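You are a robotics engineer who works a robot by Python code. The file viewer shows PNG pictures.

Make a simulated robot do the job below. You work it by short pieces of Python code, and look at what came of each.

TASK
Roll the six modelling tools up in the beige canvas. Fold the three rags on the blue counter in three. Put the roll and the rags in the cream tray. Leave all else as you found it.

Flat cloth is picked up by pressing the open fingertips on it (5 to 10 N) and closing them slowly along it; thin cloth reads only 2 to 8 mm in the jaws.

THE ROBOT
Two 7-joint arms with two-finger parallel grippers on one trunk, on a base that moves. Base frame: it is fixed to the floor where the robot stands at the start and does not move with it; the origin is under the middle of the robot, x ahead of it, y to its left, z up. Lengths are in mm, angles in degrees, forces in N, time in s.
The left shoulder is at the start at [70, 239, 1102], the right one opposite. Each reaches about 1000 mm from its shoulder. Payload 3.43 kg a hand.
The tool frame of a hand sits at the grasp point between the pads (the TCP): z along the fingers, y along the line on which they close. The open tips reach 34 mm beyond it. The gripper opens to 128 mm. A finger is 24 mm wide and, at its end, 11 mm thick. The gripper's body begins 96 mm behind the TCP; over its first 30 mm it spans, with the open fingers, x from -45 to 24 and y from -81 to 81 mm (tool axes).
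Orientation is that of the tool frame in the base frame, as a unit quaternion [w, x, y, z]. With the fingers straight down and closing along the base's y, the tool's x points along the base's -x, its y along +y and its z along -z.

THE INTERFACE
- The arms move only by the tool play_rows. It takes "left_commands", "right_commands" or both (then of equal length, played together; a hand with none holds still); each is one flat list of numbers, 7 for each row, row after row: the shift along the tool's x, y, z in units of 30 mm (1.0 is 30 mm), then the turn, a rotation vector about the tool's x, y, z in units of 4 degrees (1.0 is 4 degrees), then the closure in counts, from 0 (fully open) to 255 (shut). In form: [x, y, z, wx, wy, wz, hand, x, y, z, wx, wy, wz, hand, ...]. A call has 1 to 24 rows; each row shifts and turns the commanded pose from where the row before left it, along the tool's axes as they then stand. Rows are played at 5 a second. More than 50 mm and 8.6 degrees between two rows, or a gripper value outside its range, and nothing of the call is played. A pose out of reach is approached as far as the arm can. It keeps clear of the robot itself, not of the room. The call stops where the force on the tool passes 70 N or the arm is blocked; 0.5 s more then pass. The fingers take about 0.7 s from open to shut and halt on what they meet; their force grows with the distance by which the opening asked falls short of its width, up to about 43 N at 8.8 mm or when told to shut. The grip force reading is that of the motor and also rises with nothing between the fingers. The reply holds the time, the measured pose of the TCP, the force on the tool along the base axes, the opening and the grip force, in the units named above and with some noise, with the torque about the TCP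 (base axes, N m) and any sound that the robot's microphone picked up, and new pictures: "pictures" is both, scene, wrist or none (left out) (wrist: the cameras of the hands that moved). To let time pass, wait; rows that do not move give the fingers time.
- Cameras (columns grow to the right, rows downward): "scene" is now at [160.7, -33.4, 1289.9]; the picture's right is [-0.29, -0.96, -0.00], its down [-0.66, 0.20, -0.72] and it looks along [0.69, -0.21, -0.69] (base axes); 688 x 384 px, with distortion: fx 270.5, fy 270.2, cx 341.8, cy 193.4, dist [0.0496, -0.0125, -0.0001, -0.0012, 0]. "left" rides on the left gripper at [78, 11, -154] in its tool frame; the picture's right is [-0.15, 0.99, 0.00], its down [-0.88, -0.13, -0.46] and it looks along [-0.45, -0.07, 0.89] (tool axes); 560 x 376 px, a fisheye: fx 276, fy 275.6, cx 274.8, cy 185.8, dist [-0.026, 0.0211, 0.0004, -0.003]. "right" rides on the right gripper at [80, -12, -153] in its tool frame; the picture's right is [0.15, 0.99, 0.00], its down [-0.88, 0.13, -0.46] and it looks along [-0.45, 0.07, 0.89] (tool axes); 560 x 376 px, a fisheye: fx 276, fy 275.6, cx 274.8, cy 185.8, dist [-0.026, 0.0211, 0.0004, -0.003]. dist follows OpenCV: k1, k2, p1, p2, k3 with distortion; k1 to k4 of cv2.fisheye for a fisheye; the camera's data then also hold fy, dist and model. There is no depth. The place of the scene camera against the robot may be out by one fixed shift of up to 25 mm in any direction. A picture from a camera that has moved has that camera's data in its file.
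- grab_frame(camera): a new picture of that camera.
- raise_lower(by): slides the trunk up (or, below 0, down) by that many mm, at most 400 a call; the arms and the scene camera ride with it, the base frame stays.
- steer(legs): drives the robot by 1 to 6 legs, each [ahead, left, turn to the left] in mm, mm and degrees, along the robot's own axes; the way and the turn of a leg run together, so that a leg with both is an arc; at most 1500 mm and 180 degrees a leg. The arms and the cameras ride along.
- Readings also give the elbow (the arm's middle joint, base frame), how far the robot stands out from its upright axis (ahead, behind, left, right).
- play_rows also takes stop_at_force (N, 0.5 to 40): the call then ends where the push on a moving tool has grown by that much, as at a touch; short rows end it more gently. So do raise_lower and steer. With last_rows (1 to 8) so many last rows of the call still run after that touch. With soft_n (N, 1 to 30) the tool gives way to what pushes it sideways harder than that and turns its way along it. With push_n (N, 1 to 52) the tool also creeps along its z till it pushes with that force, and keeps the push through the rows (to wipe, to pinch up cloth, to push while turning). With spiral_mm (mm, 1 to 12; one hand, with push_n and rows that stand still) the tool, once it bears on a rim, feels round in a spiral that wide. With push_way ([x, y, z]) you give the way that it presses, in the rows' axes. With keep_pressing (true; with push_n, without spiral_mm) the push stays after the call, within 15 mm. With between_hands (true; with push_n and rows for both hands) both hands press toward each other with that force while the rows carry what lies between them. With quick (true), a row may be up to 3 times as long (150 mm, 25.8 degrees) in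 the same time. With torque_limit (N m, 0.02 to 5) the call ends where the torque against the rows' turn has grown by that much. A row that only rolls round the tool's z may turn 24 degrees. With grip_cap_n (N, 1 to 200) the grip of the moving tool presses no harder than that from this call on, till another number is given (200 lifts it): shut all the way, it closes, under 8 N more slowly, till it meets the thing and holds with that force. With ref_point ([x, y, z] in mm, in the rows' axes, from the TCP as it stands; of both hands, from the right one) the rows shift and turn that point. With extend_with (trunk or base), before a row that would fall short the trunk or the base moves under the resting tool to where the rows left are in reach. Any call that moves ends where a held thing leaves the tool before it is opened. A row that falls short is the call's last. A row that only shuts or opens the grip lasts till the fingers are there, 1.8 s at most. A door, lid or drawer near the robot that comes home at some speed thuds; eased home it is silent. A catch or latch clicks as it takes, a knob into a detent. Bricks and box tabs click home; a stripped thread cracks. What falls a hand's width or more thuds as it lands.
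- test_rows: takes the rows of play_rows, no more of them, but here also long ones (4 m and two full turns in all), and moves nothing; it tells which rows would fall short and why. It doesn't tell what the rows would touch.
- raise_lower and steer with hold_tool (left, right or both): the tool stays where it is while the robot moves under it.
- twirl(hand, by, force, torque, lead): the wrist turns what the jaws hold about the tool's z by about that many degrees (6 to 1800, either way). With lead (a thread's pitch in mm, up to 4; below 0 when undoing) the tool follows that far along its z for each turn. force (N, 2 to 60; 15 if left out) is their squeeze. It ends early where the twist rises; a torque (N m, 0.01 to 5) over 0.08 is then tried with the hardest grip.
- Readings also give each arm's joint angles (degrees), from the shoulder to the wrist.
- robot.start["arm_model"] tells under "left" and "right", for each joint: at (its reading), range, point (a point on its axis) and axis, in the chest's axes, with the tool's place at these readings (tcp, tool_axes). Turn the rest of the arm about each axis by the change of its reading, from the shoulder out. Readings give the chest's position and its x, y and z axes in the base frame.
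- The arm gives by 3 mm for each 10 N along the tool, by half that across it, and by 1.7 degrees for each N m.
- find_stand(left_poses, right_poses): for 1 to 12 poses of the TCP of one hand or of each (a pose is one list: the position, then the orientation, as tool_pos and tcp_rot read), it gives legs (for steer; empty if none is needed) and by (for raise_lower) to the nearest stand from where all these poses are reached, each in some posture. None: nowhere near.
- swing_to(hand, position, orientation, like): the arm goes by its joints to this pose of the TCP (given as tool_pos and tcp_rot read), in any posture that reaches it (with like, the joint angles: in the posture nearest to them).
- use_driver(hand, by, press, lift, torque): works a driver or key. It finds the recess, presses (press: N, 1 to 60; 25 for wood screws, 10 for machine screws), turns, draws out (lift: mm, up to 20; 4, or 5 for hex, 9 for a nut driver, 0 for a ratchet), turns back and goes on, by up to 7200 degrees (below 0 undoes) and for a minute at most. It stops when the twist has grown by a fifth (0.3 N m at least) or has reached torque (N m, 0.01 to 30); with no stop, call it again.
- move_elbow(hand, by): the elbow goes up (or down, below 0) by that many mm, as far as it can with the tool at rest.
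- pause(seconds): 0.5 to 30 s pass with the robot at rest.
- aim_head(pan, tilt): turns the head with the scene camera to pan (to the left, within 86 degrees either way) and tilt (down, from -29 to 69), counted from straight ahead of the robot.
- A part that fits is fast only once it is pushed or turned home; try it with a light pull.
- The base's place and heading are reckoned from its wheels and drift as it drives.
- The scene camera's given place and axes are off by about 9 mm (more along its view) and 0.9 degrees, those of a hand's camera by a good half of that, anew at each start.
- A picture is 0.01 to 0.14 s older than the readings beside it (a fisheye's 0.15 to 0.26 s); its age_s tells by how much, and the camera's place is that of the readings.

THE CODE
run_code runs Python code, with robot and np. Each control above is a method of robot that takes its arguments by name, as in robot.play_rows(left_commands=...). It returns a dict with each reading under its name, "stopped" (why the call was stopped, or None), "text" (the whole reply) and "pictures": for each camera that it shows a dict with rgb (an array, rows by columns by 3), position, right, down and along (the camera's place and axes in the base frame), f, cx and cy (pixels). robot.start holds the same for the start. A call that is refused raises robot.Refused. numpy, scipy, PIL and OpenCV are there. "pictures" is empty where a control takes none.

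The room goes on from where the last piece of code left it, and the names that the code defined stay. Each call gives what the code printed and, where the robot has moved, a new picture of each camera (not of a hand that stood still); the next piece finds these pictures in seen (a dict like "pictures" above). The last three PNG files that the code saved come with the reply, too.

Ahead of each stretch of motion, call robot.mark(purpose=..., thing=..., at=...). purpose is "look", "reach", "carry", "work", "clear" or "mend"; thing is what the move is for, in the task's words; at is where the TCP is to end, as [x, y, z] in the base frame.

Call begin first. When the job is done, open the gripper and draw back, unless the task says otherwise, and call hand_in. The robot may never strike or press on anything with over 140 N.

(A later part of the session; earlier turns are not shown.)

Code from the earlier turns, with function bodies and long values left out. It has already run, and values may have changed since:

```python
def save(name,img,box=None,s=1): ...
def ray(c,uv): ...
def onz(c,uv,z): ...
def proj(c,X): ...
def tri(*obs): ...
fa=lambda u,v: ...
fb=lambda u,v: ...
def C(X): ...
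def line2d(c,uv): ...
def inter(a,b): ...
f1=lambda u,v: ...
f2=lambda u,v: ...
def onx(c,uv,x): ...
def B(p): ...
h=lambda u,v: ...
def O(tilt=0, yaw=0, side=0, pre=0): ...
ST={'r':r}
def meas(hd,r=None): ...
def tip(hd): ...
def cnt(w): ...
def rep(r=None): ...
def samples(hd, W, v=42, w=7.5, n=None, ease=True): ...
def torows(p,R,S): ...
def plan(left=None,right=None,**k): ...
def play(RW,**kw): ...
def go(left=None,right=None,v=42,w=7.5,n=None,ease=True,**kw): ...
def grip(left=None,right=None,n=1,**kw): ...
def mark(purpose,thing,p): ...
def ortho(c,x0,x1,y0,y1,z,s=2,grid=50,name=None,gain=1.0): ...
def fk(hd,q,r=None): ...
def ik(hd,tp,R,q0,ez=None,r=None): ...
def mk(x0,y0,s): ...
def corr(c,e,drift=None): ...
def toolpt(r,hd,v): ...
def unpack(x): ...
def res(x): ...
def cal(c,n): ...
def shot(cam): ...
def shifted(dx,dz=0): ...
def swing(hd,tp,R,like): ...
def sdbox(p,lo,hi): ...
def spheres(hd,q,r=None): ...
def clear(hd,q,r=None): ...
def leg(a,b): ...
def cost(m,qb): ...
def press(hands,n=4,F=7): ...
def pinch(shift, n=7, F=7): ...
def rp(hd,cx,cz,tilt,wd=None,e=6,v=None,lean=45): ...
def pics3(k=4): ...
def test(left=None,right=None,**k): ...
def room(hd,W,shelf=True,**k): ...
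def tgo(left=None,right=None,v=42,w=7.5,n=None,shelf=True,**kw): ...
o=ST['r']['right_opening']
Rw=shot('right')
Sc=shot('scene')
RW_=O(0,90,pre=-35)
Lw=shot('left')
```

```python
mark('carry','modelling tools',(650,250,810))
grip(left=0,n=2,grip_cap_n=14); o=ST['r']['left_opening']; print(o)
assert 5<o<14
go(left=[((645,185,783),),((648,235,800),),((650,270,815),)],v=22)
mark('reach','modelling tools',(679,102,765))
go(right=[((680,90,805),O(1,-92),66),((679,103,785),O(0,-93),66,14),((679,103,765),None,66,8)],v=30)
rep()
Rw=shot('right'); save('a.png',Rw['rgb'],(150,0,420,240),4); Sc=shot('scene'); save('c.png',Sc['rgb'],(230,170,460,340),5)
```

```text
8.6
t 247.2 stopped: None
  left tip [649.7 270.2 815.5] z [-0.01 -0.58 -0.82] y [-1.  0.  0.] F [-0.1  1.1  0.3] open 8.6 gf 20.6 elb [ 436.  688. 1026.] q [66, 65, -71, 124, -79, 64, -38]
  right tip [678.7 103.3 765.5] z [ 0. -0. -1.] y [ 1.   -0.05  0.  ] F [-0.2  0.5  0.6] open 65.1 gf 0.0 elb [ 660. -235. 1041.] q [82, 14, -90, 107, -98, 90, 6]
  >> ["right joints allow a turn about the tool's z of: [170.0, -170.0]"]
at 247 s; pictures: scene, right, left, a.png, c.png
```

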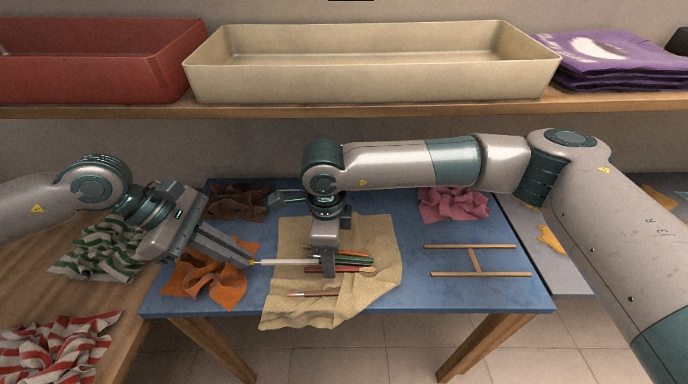

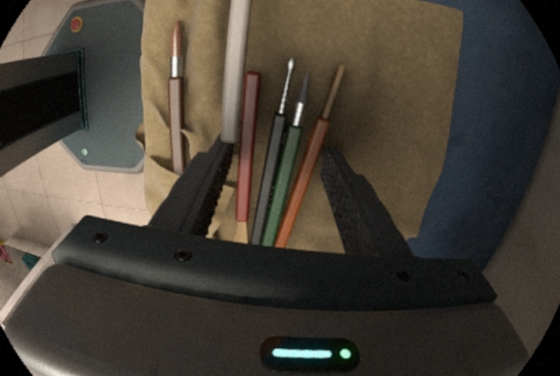

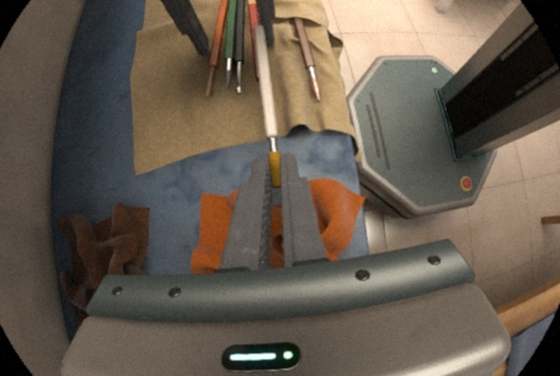

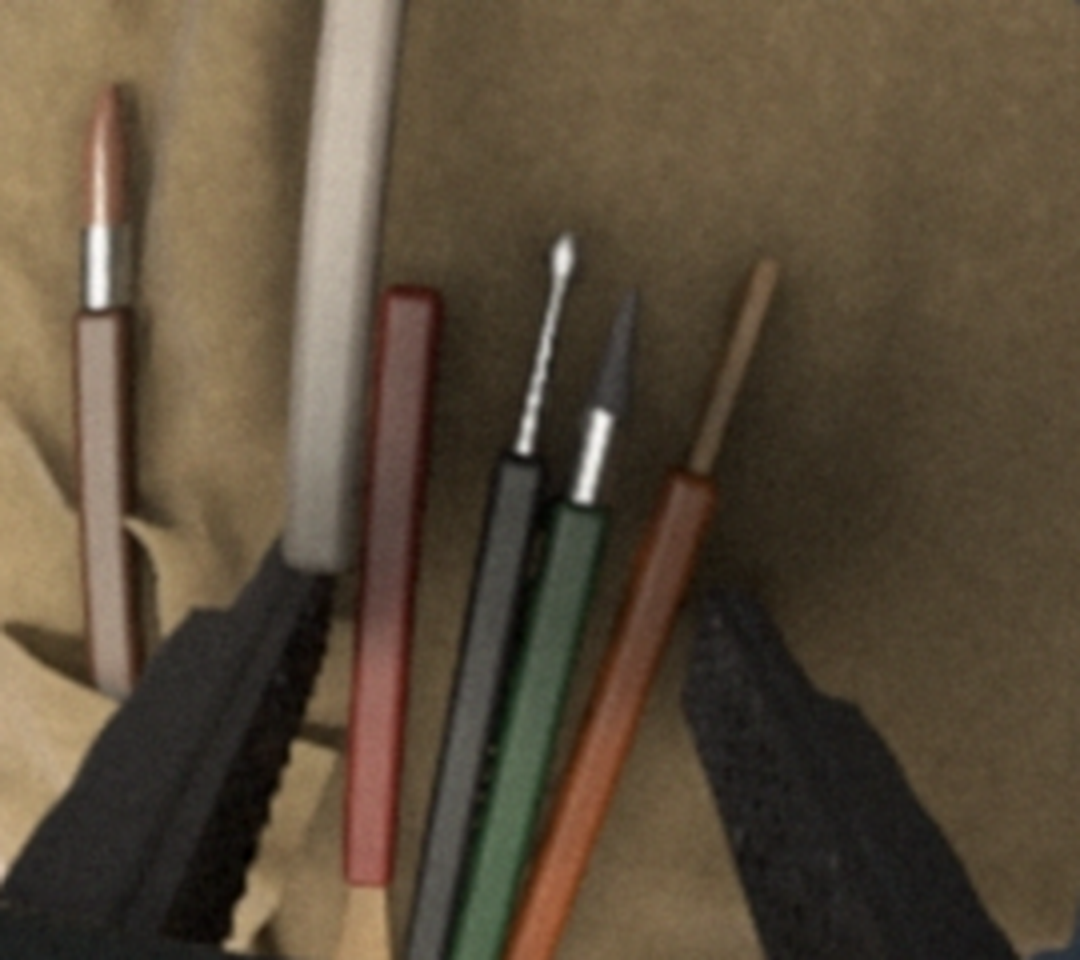

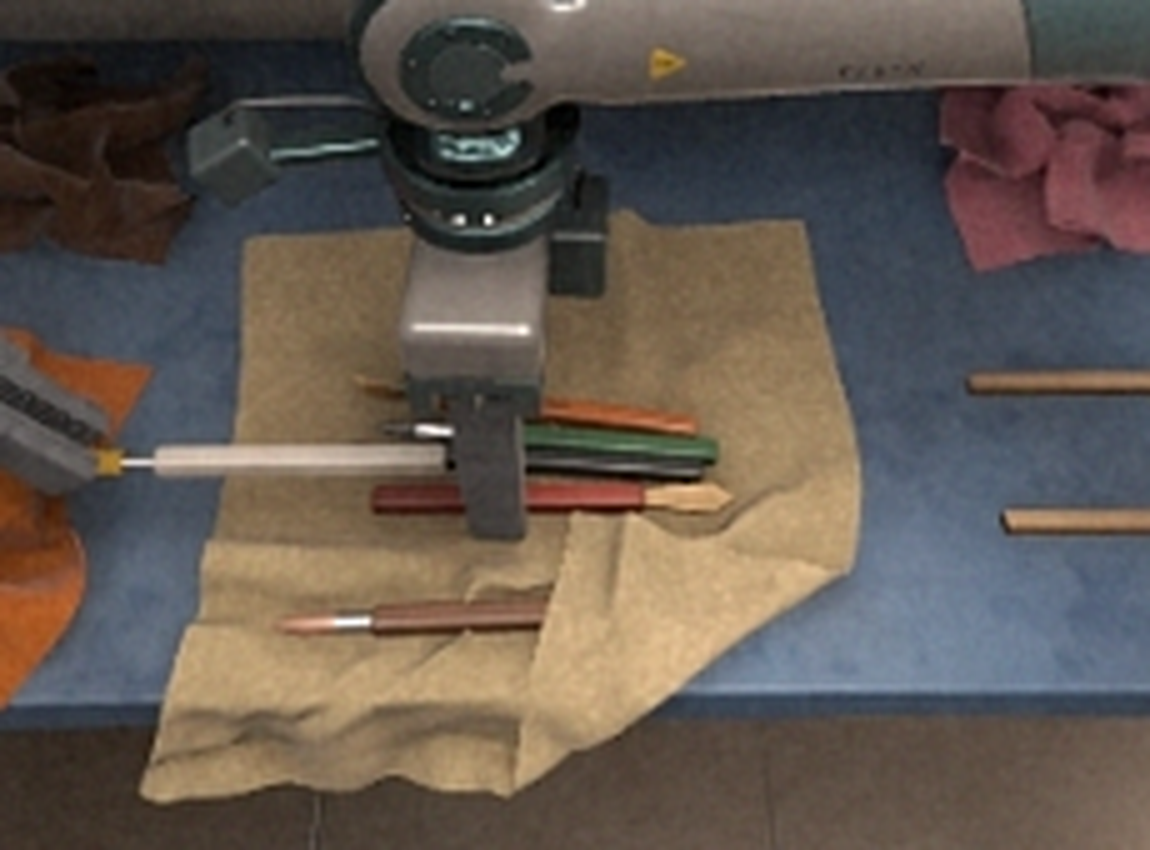

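```python
mark('carry','modelling tools',(704,100,765))
go(left=[((660,300,822),)],right=[((679,103,765),None,45,1),((679,103,765),None,20,1)],n=6,ease=False,grip_cap_n=18)
o=ST['r']['right_opening']; print(o); assert 37<o<47
go(right=[((681,103,772),O(0,-92)),((702,102,773),O(2,-90)),((704,102,766),O(2,-90))],v=8)
grip(right=50)
mark('reach','beige canvas',(603,85,772))
RP=O(0,-90,pre=-45)
go(right=[((703,98,792),O(2,-90,pre=-5),50),((640,92,805),O(0,-90,pre=-35),36),((604,104,790),RP,32)],v=30)
rep()
Rw=shot('right'); ortho(Rw,560,860,-40,240,768,4,20,'a.png',1.2); Sc=shot('scene'); save('c.png',Sc['rgb'],(230,170,460,340),5)
Lw=shot('left'); ortho(Lw,560,860,-40,240,768,4,20,'b.png',1.2)
```

```text
41.0
t 253.8 stopped: None
  left tip [660.  299.8 822.2] z [-0.01 -0.57 -0.82] y [-1.    0.01  0.  ] F [-0.4  2.1  0.6] open 8.6 gf 20.4 elb [ 422.  696. 1036.] q [68, 67, -72, 120, -75, 66, -44]
  right tip [603.8 104.  790. ] z [ 0.01  0.71 -0.71] y [ 1.   -0.    0.01] F [0.1 1.2 0.6] open 32.8 gf 0.2 elb [ 547. -418.  936.] q [60, 40, -76, 131, -108, 55, -4]
  >> ["right joints allow a turn about the tool's z of: [190.0, -240.0]"]
at 254 s; pictures: scene, right, left, a.png, c.png, b.png
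```

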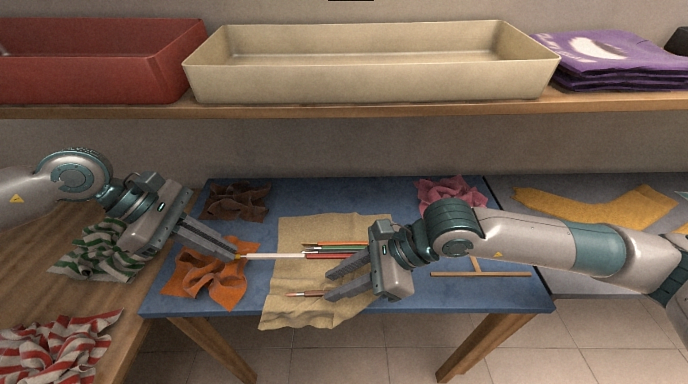

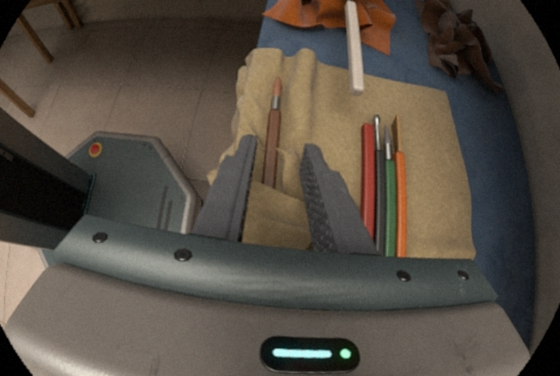

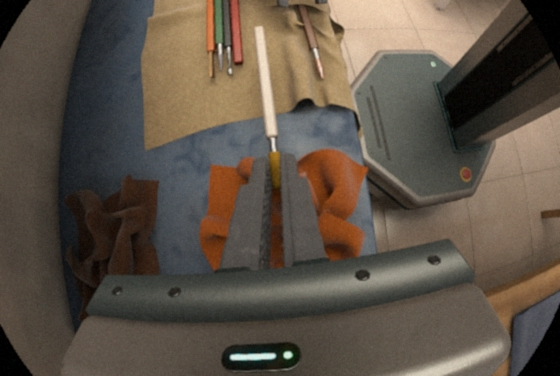

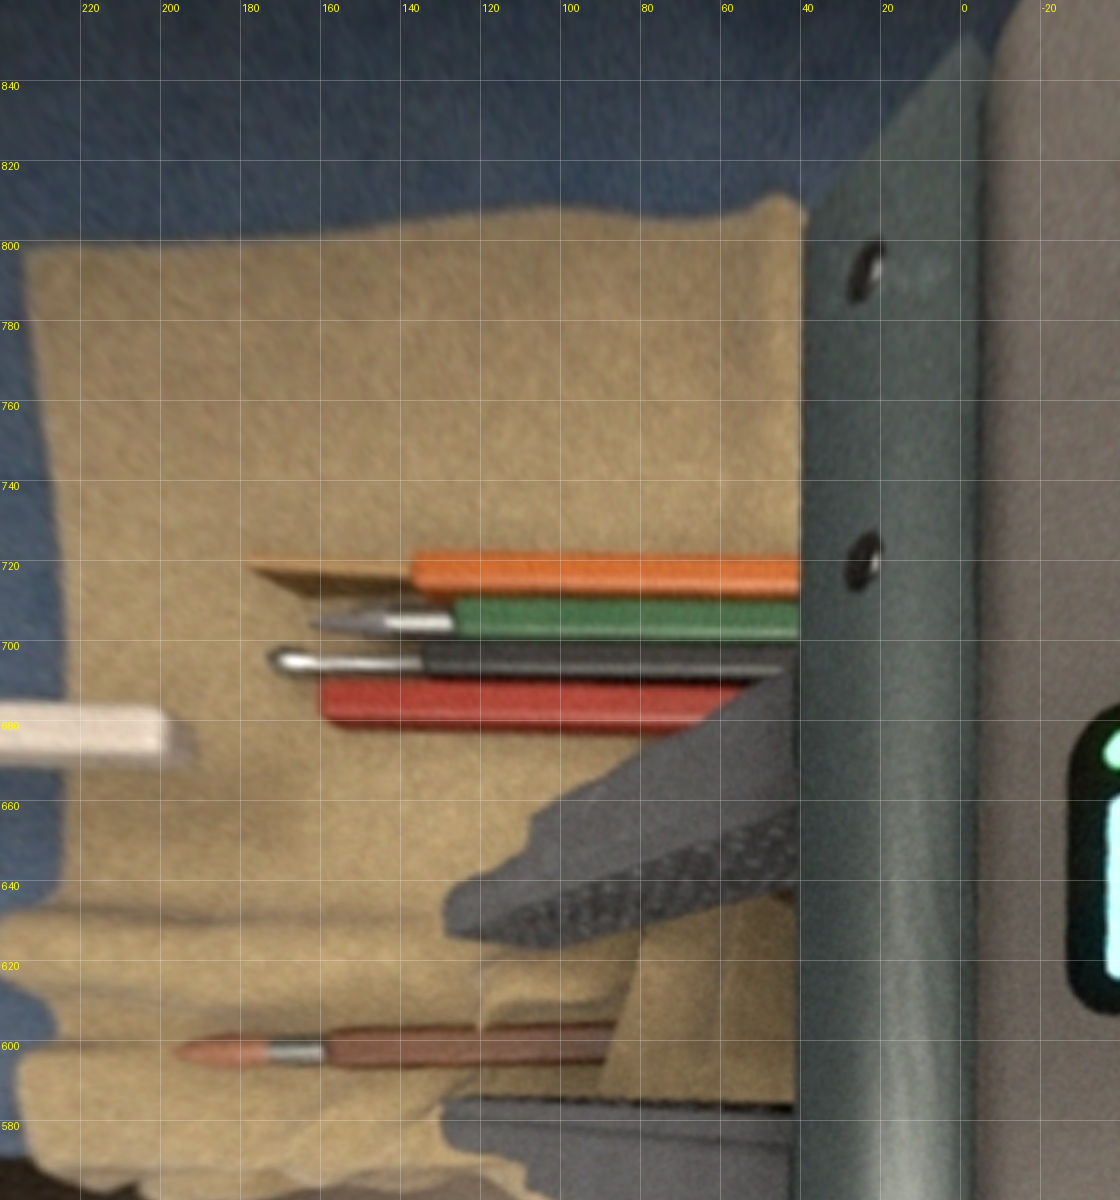

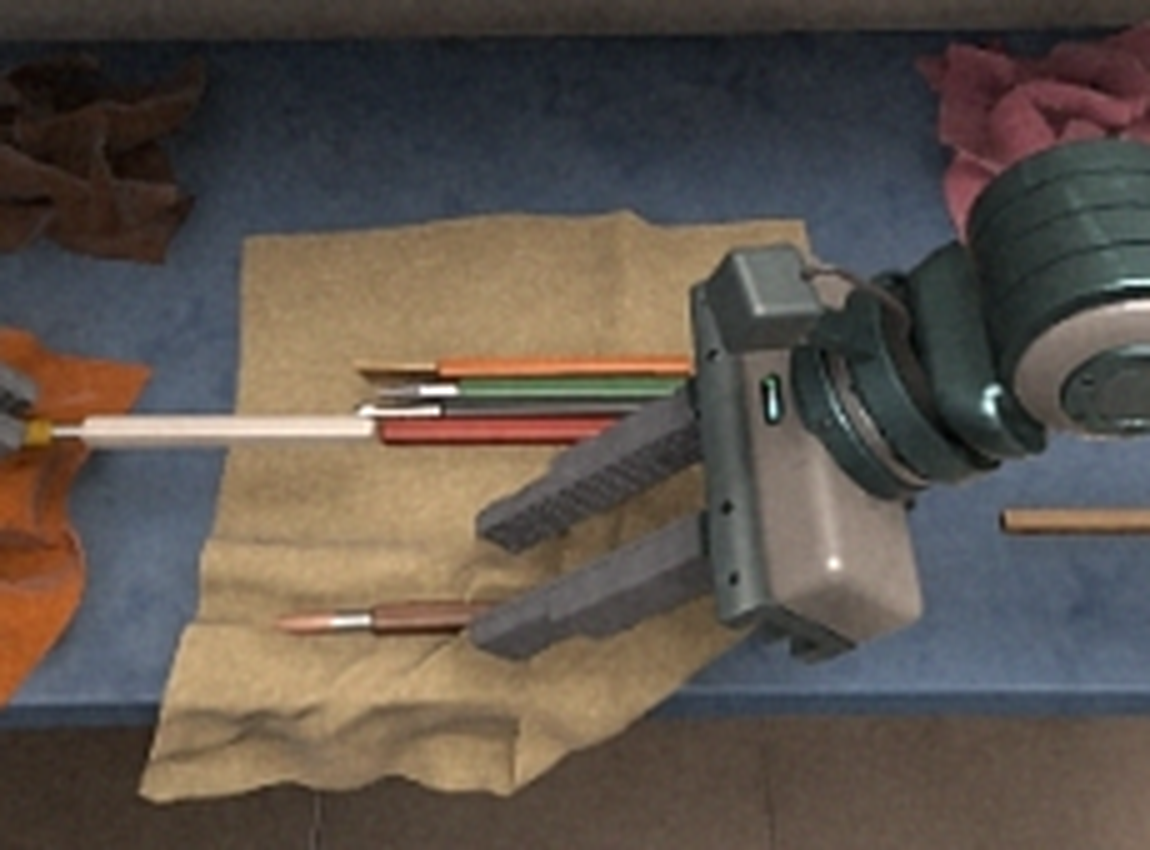

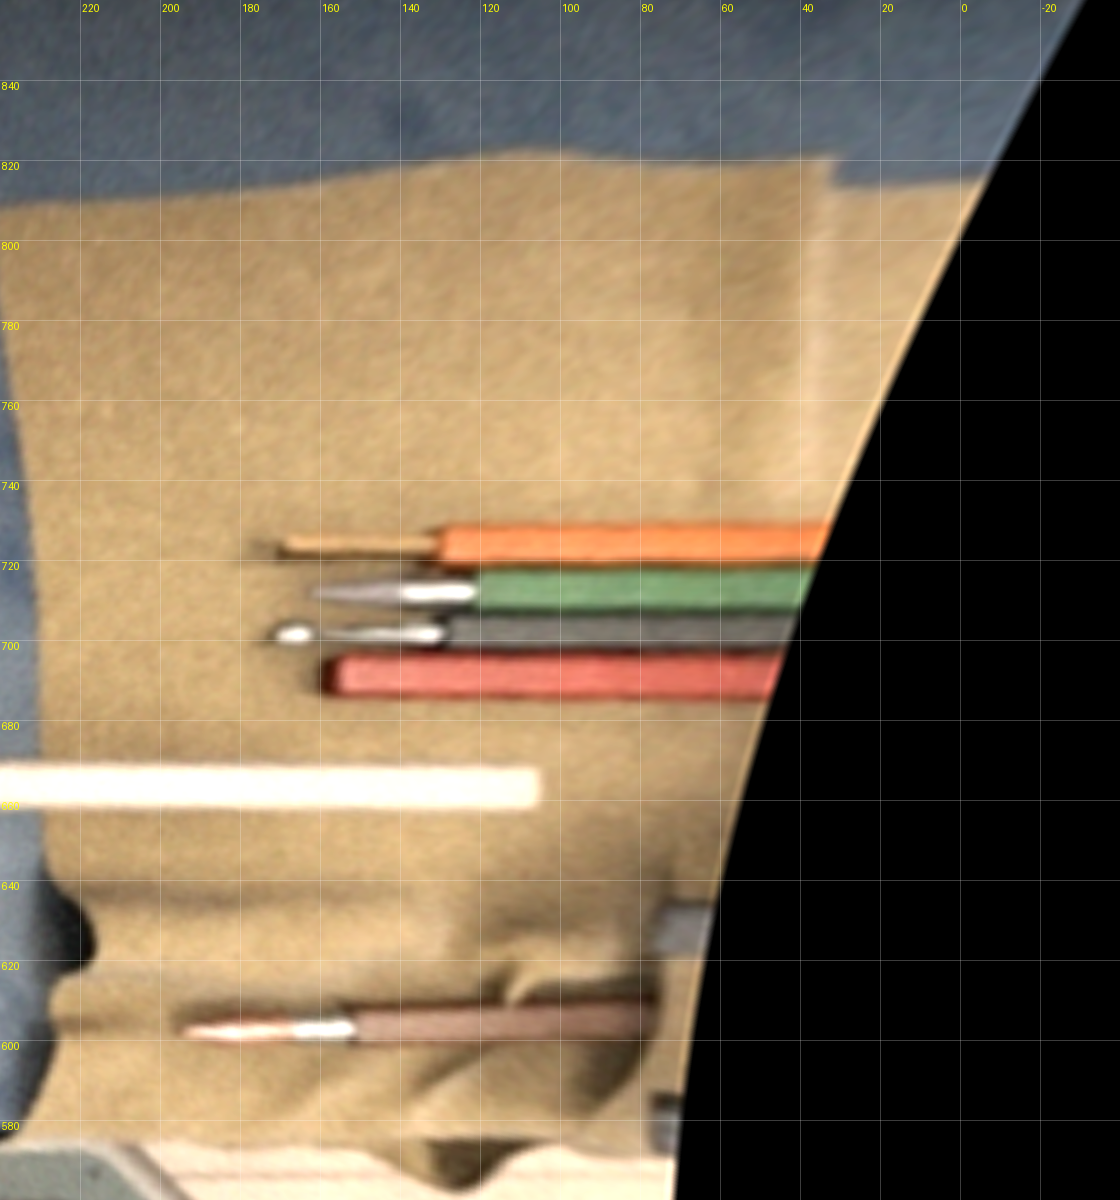

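```python
mark('carry','modelling tools',(710,166,785))
go(left=[((705,195,812),),((710,166,798),),((710,166,785),None,None,8)],v=30)
grip(left=18)
mark('reach','modelling tools',(603,137,771))
go(left=[((706,178,805),None,20),((620,150,808),None,24),((603,138,790),None,24),((603,138,771.5),None,24,8)],right=[((603,100,785),RP,26),((603,100,773),RP,26,3)],v=30)
go(right=[((603,100,760),)],v=2.5,ease=False,stop_at_force=6)
rep()
pics3()
```

```text
STOP stopped in row 5 (right hand): the force on the tool changed by as much as was asked; the commanded pose now lies on the row's line, as far along as the tool got
t 261.5 stopped: stopped in row 5 (right hand): the force on the tool changed by as much as was asked; the commanded pose now lies on the row's line, as far along as the tool got
  left tip [603.  137.4 770.5] z [-0.   -0.57 -0.82] y [-1.  0.  0.] F [0.3 1.5 0.7] open 24.6 gf 0.0 elb [516. 618. 975.] q [64, 50, -79, 133, -101, 60, -11]
  right tip [603.4 100.9 770.2] z [-0.    0.71 -0.7 ] y [ 1. -0. -0.] F [-0.2  1.1  2.6] open 25.7 gf 0.0 elb [ 538. -423.  928.] q [59, 41, -78, 130, -108, 53, -7]
  >> ["right joints allow a turn about the tool's z of: [190.0, -230.0]", "stopped in row 5 (right hand): the force on the tool changed by as much as was asked; the commanded pose now lies on the row's line, as far along as the tool got"]
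at 262 s; pictures: scene, right, left, a.png, b.png, c.png
```

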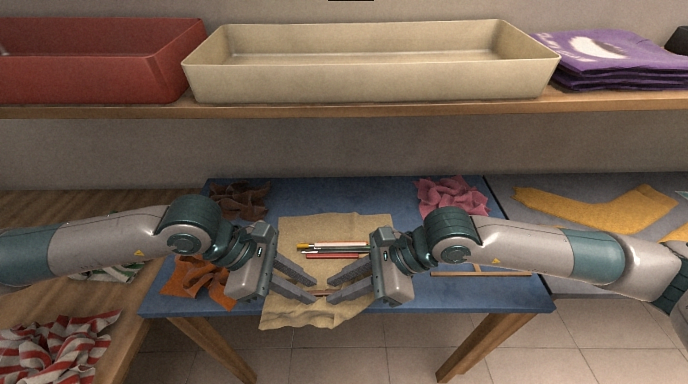

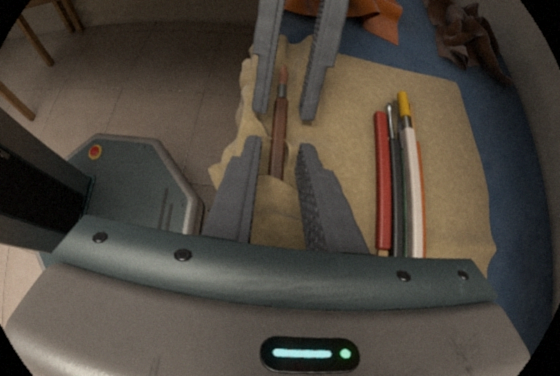

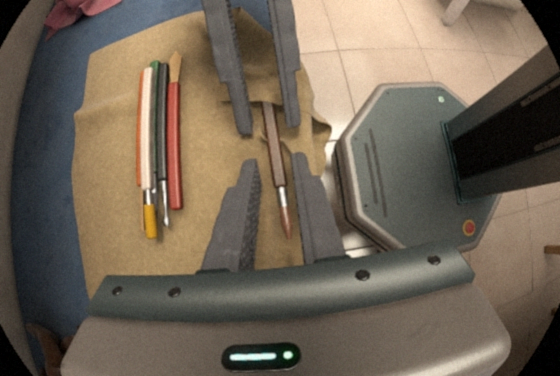

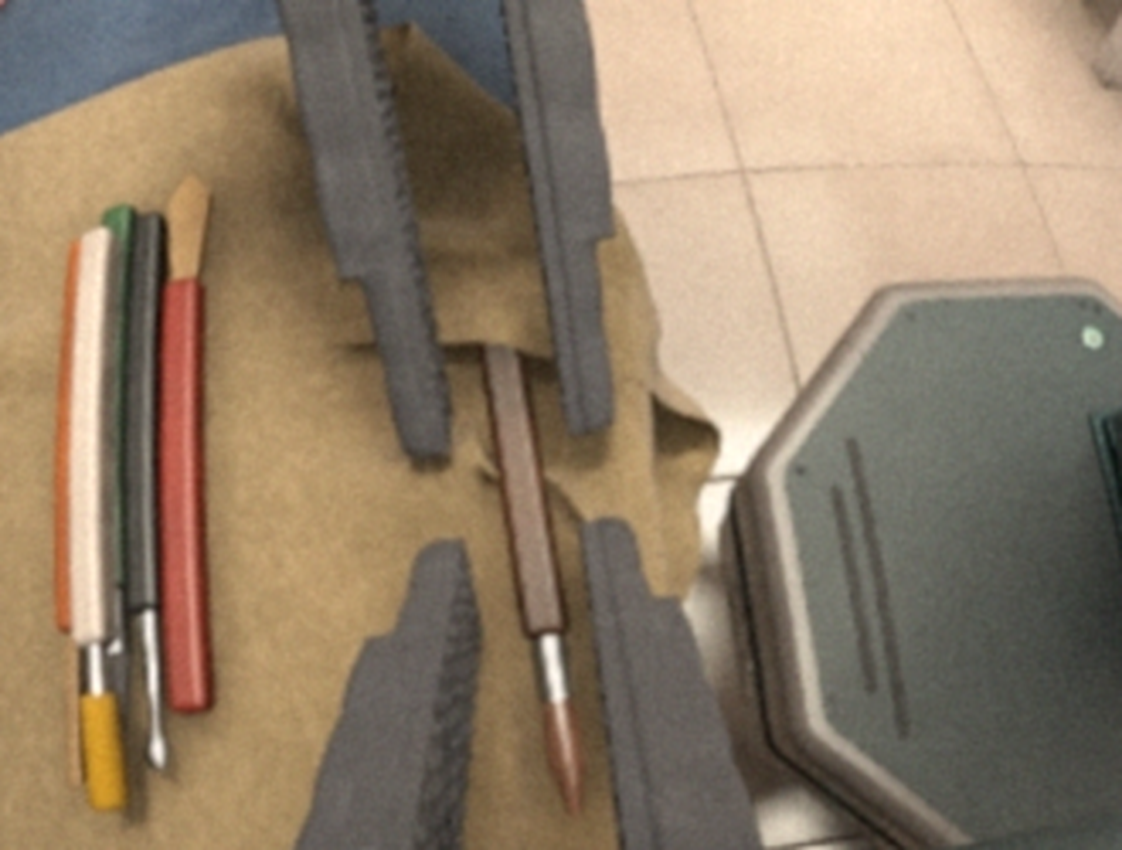

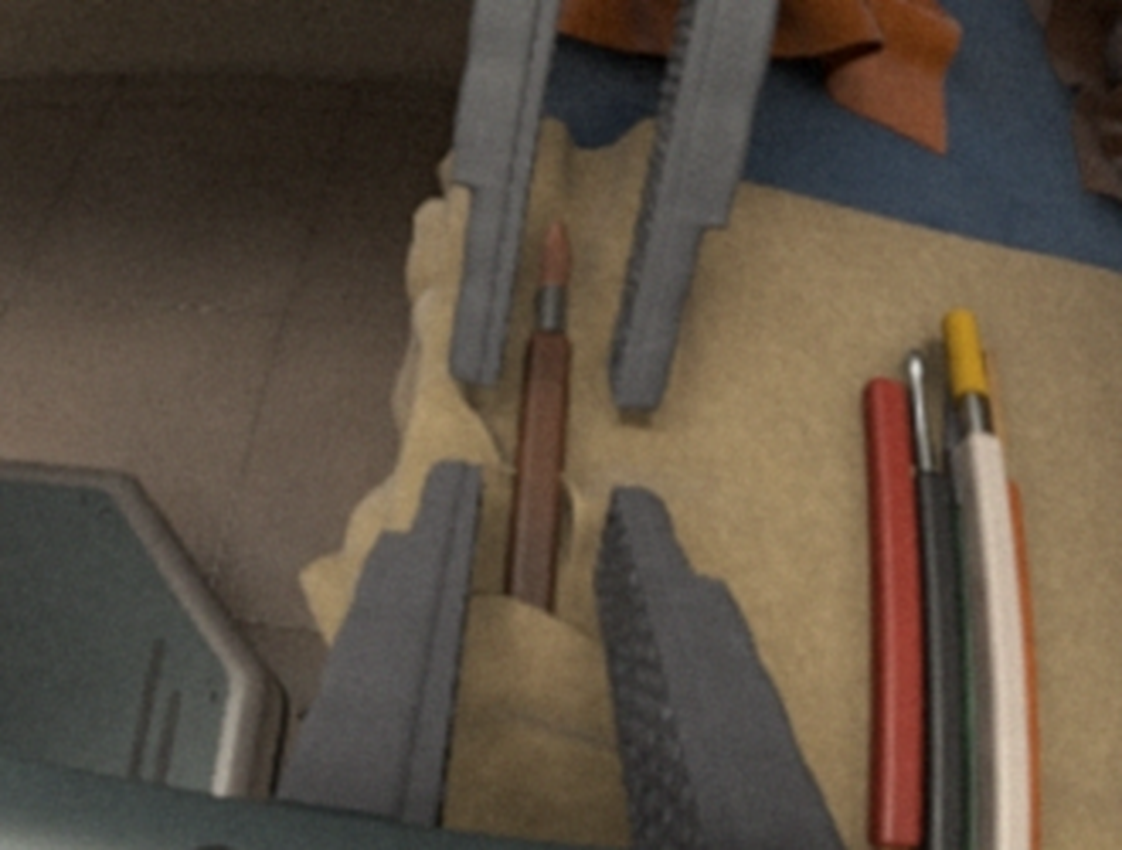

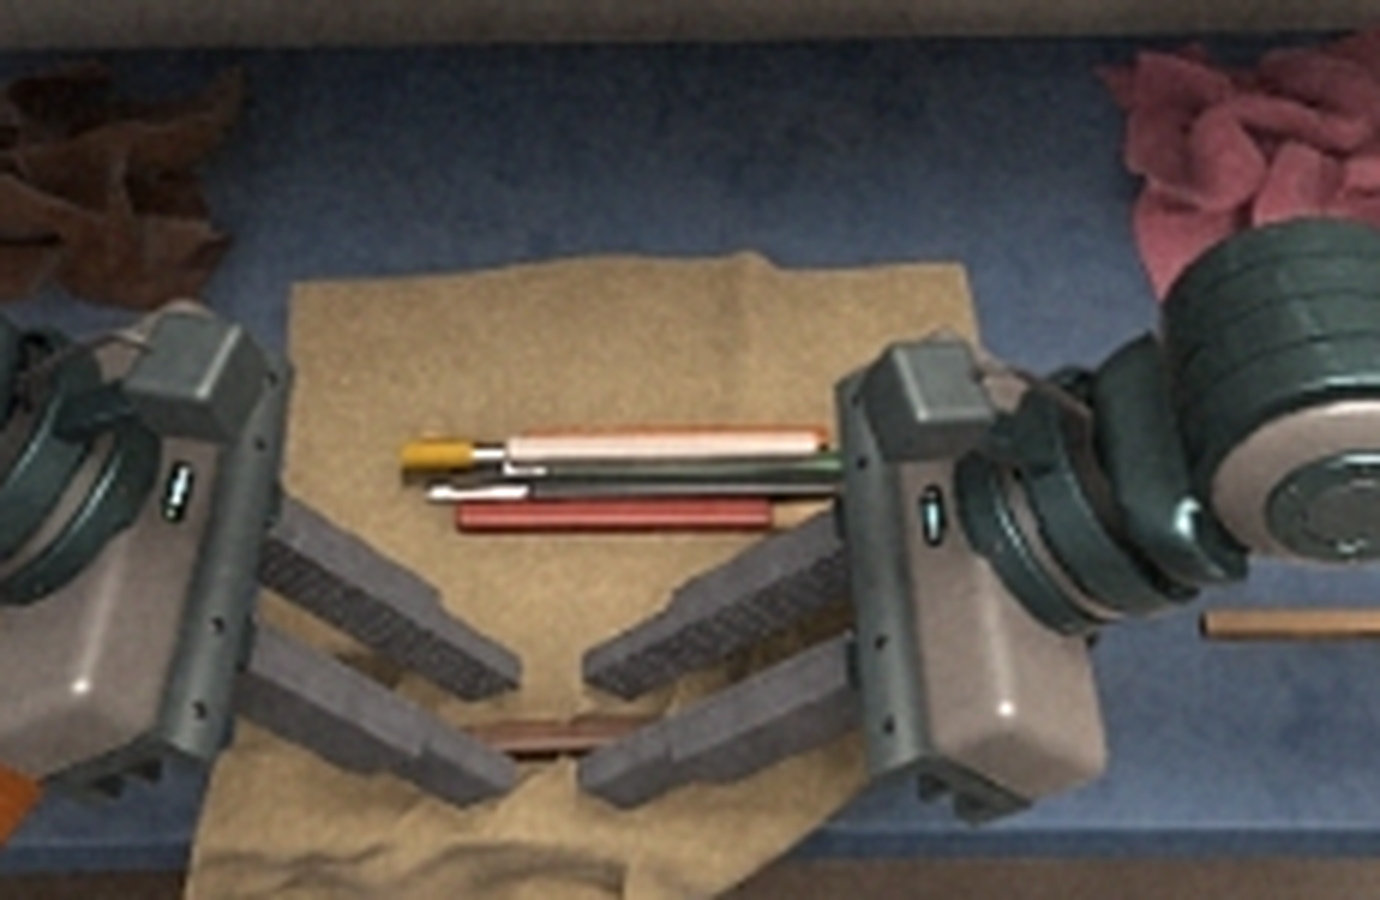

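```python
mark('mend','modelling tools',(602,165,795))
go(left=[((602,137,772),None,18,1),((602,137,772),None,0,1)],right=[((603.4,101,767.3),None,None,1)],n=4,ease=False,grip_cap_n=30); rep()
go(left=[((602,150,779),),((602,172,790),)],v=5,ease=False,stop_at_force=10); rep(); pics3()
```

```text
t 264.4 stopped: None
  left tip [601.8 137.  772.3] z [-0.01 -0.57 -0.82] y [-1.    0.    0.01] F [0.5 2.2 1.1] open 9.8 gf 26.0 elb [516. 618. 976.] q [65, 50, -78, 133, -101, 60, -11]
  right tip [603.3 101.  769.8] z [-0.    0.72 -0.7 ] y [ 1.  0. -0.] F [-0.1  0.4  7.7] open 25.7 gf 0.1 elb [ 538. -423.  927.] q [59, 41, -78, 130, -109, 52, -7]
  >> ["left joints allow a turn about the tool's z of: [160.0, -180.0]", "right joints allow a turn about the tool's z of: [190.0, -230.0]"]
t 266.6 stopped: None
  left tip [601.6 172.2 789.8] z [-0.01 -0.57 -0.82] y [-1.    0.    0.01] F [ 0.5  0.5 -0.8] open 9.8 gf 26.5 elb [491. 646. 995.] q [66, 55, -77, 134, -96, 61, -15]
  right tip [603.1 102.1 770. ] z [-0.    0.72 -0.7 ] y [1. 0. 0.] F [-0.2  2.1  7.5] open 25.7 gf 0.1 elb [ 538. -423.  926.] q [59, 41, -77, 130, -109, 52, -7]
  >> ["left joints allow a turn about the tool's z of: [150.0, -190.0]"]
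at 267 s; pictures: scene, left, a.png, b.png, c.png
```

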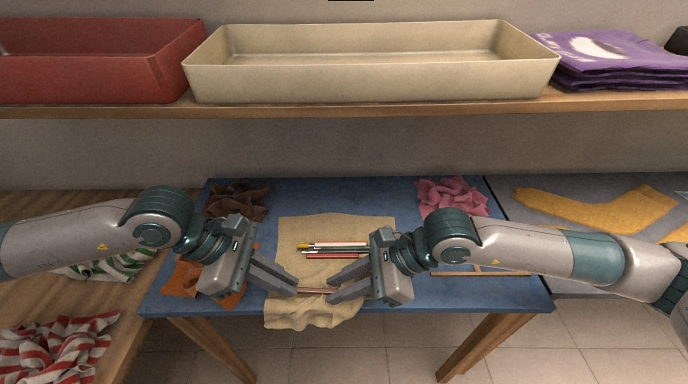

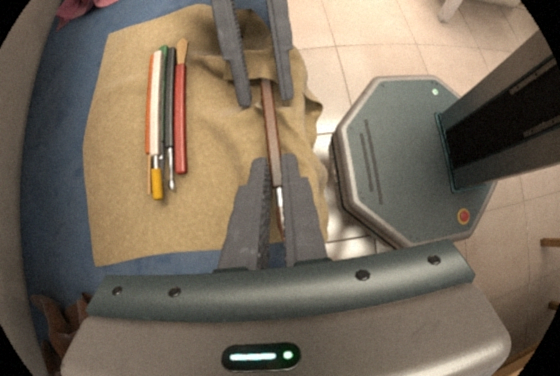

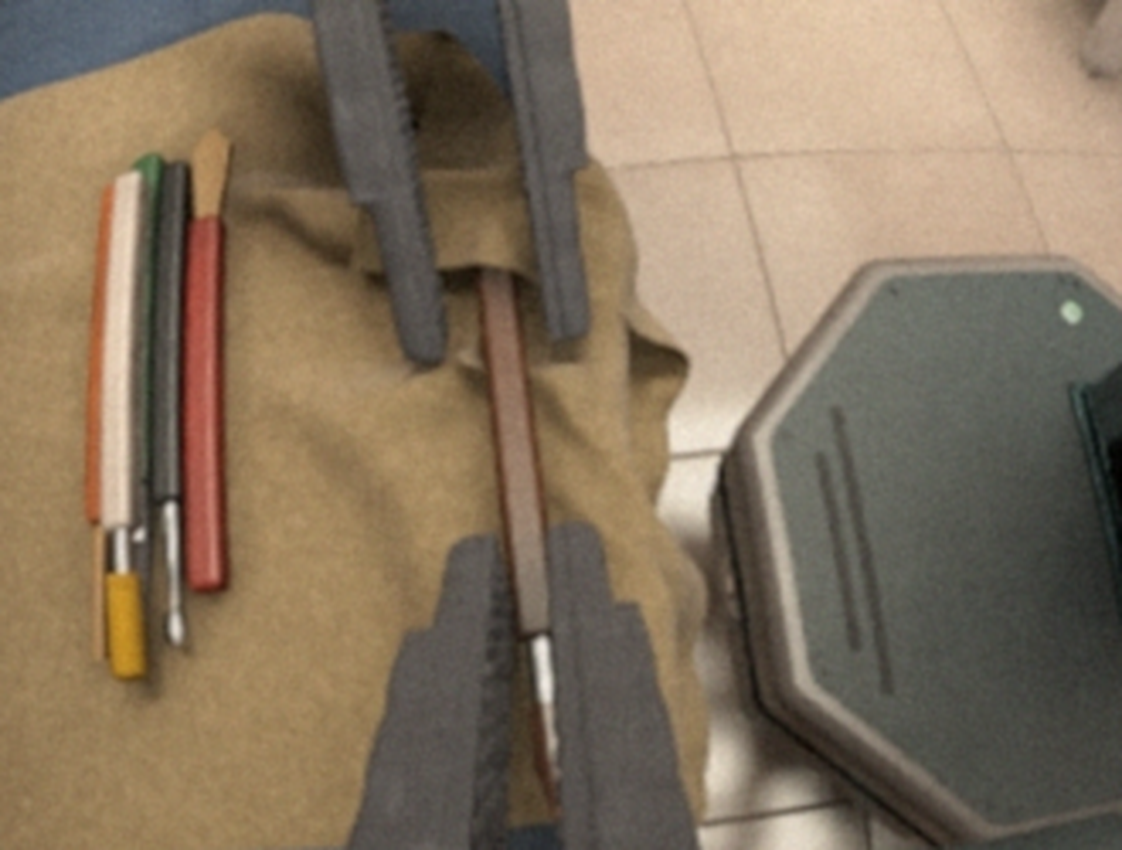

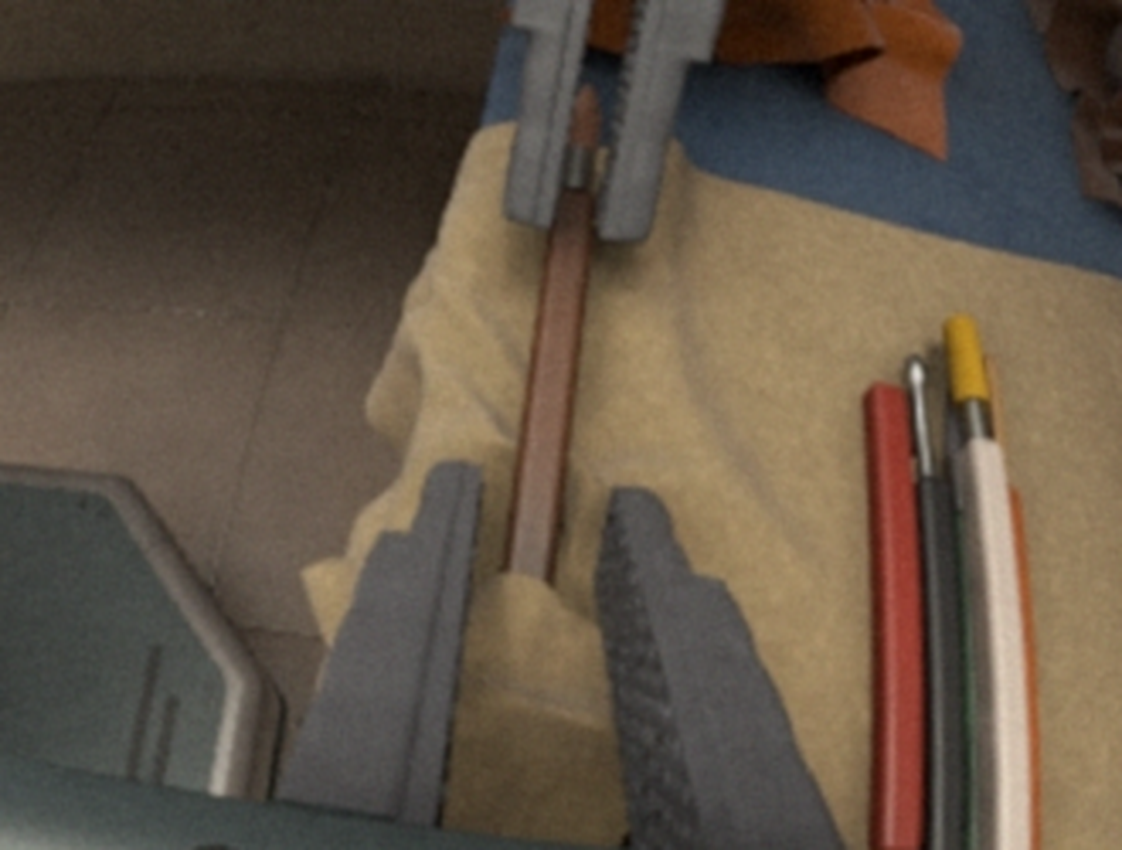

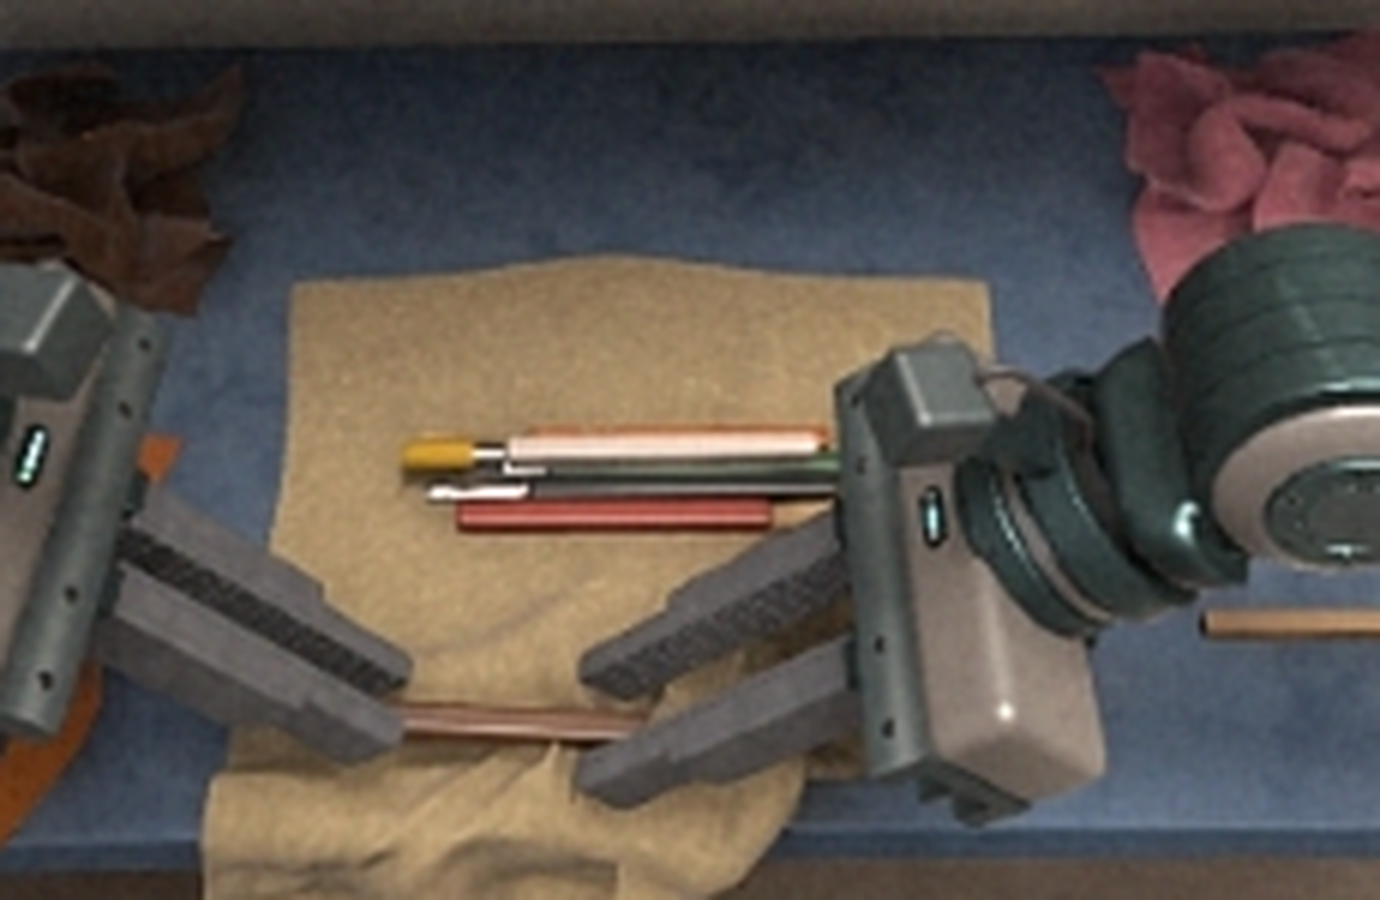

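```python
go(left=[((602,215,792),),((604,250,800),)],v=8,ease=False,stop_at_force=10); rep(); pics3()
```

```text
t 270.4 stopped: None
  left tip [604.6 249.6 799.9] z [-0.01 -0.57 -0.82] y [-1.    0.    0.01] F [0.  1.8 0.2] open 9.8 gf 27.0 elb [ 427.  692. 1021.] q [65, 66, -74, 132, -85, 61, -30]
  right tip [603.1 102.  769.8] z [-0.    0.72 -0.7 ] y [ 1.  0. -0.] F [-0.3  2.1  7.7] open 25.7 gf 0.1 elb [ 538. -423.  927.] q [59, 41, -78, 130, -109, 52, -7]
  >> ["left joints allow a turn about the tool's z of: [140.0, -200.0]"]
at 270 s; pictures: scene, left, a.png, b.png, c.png
```

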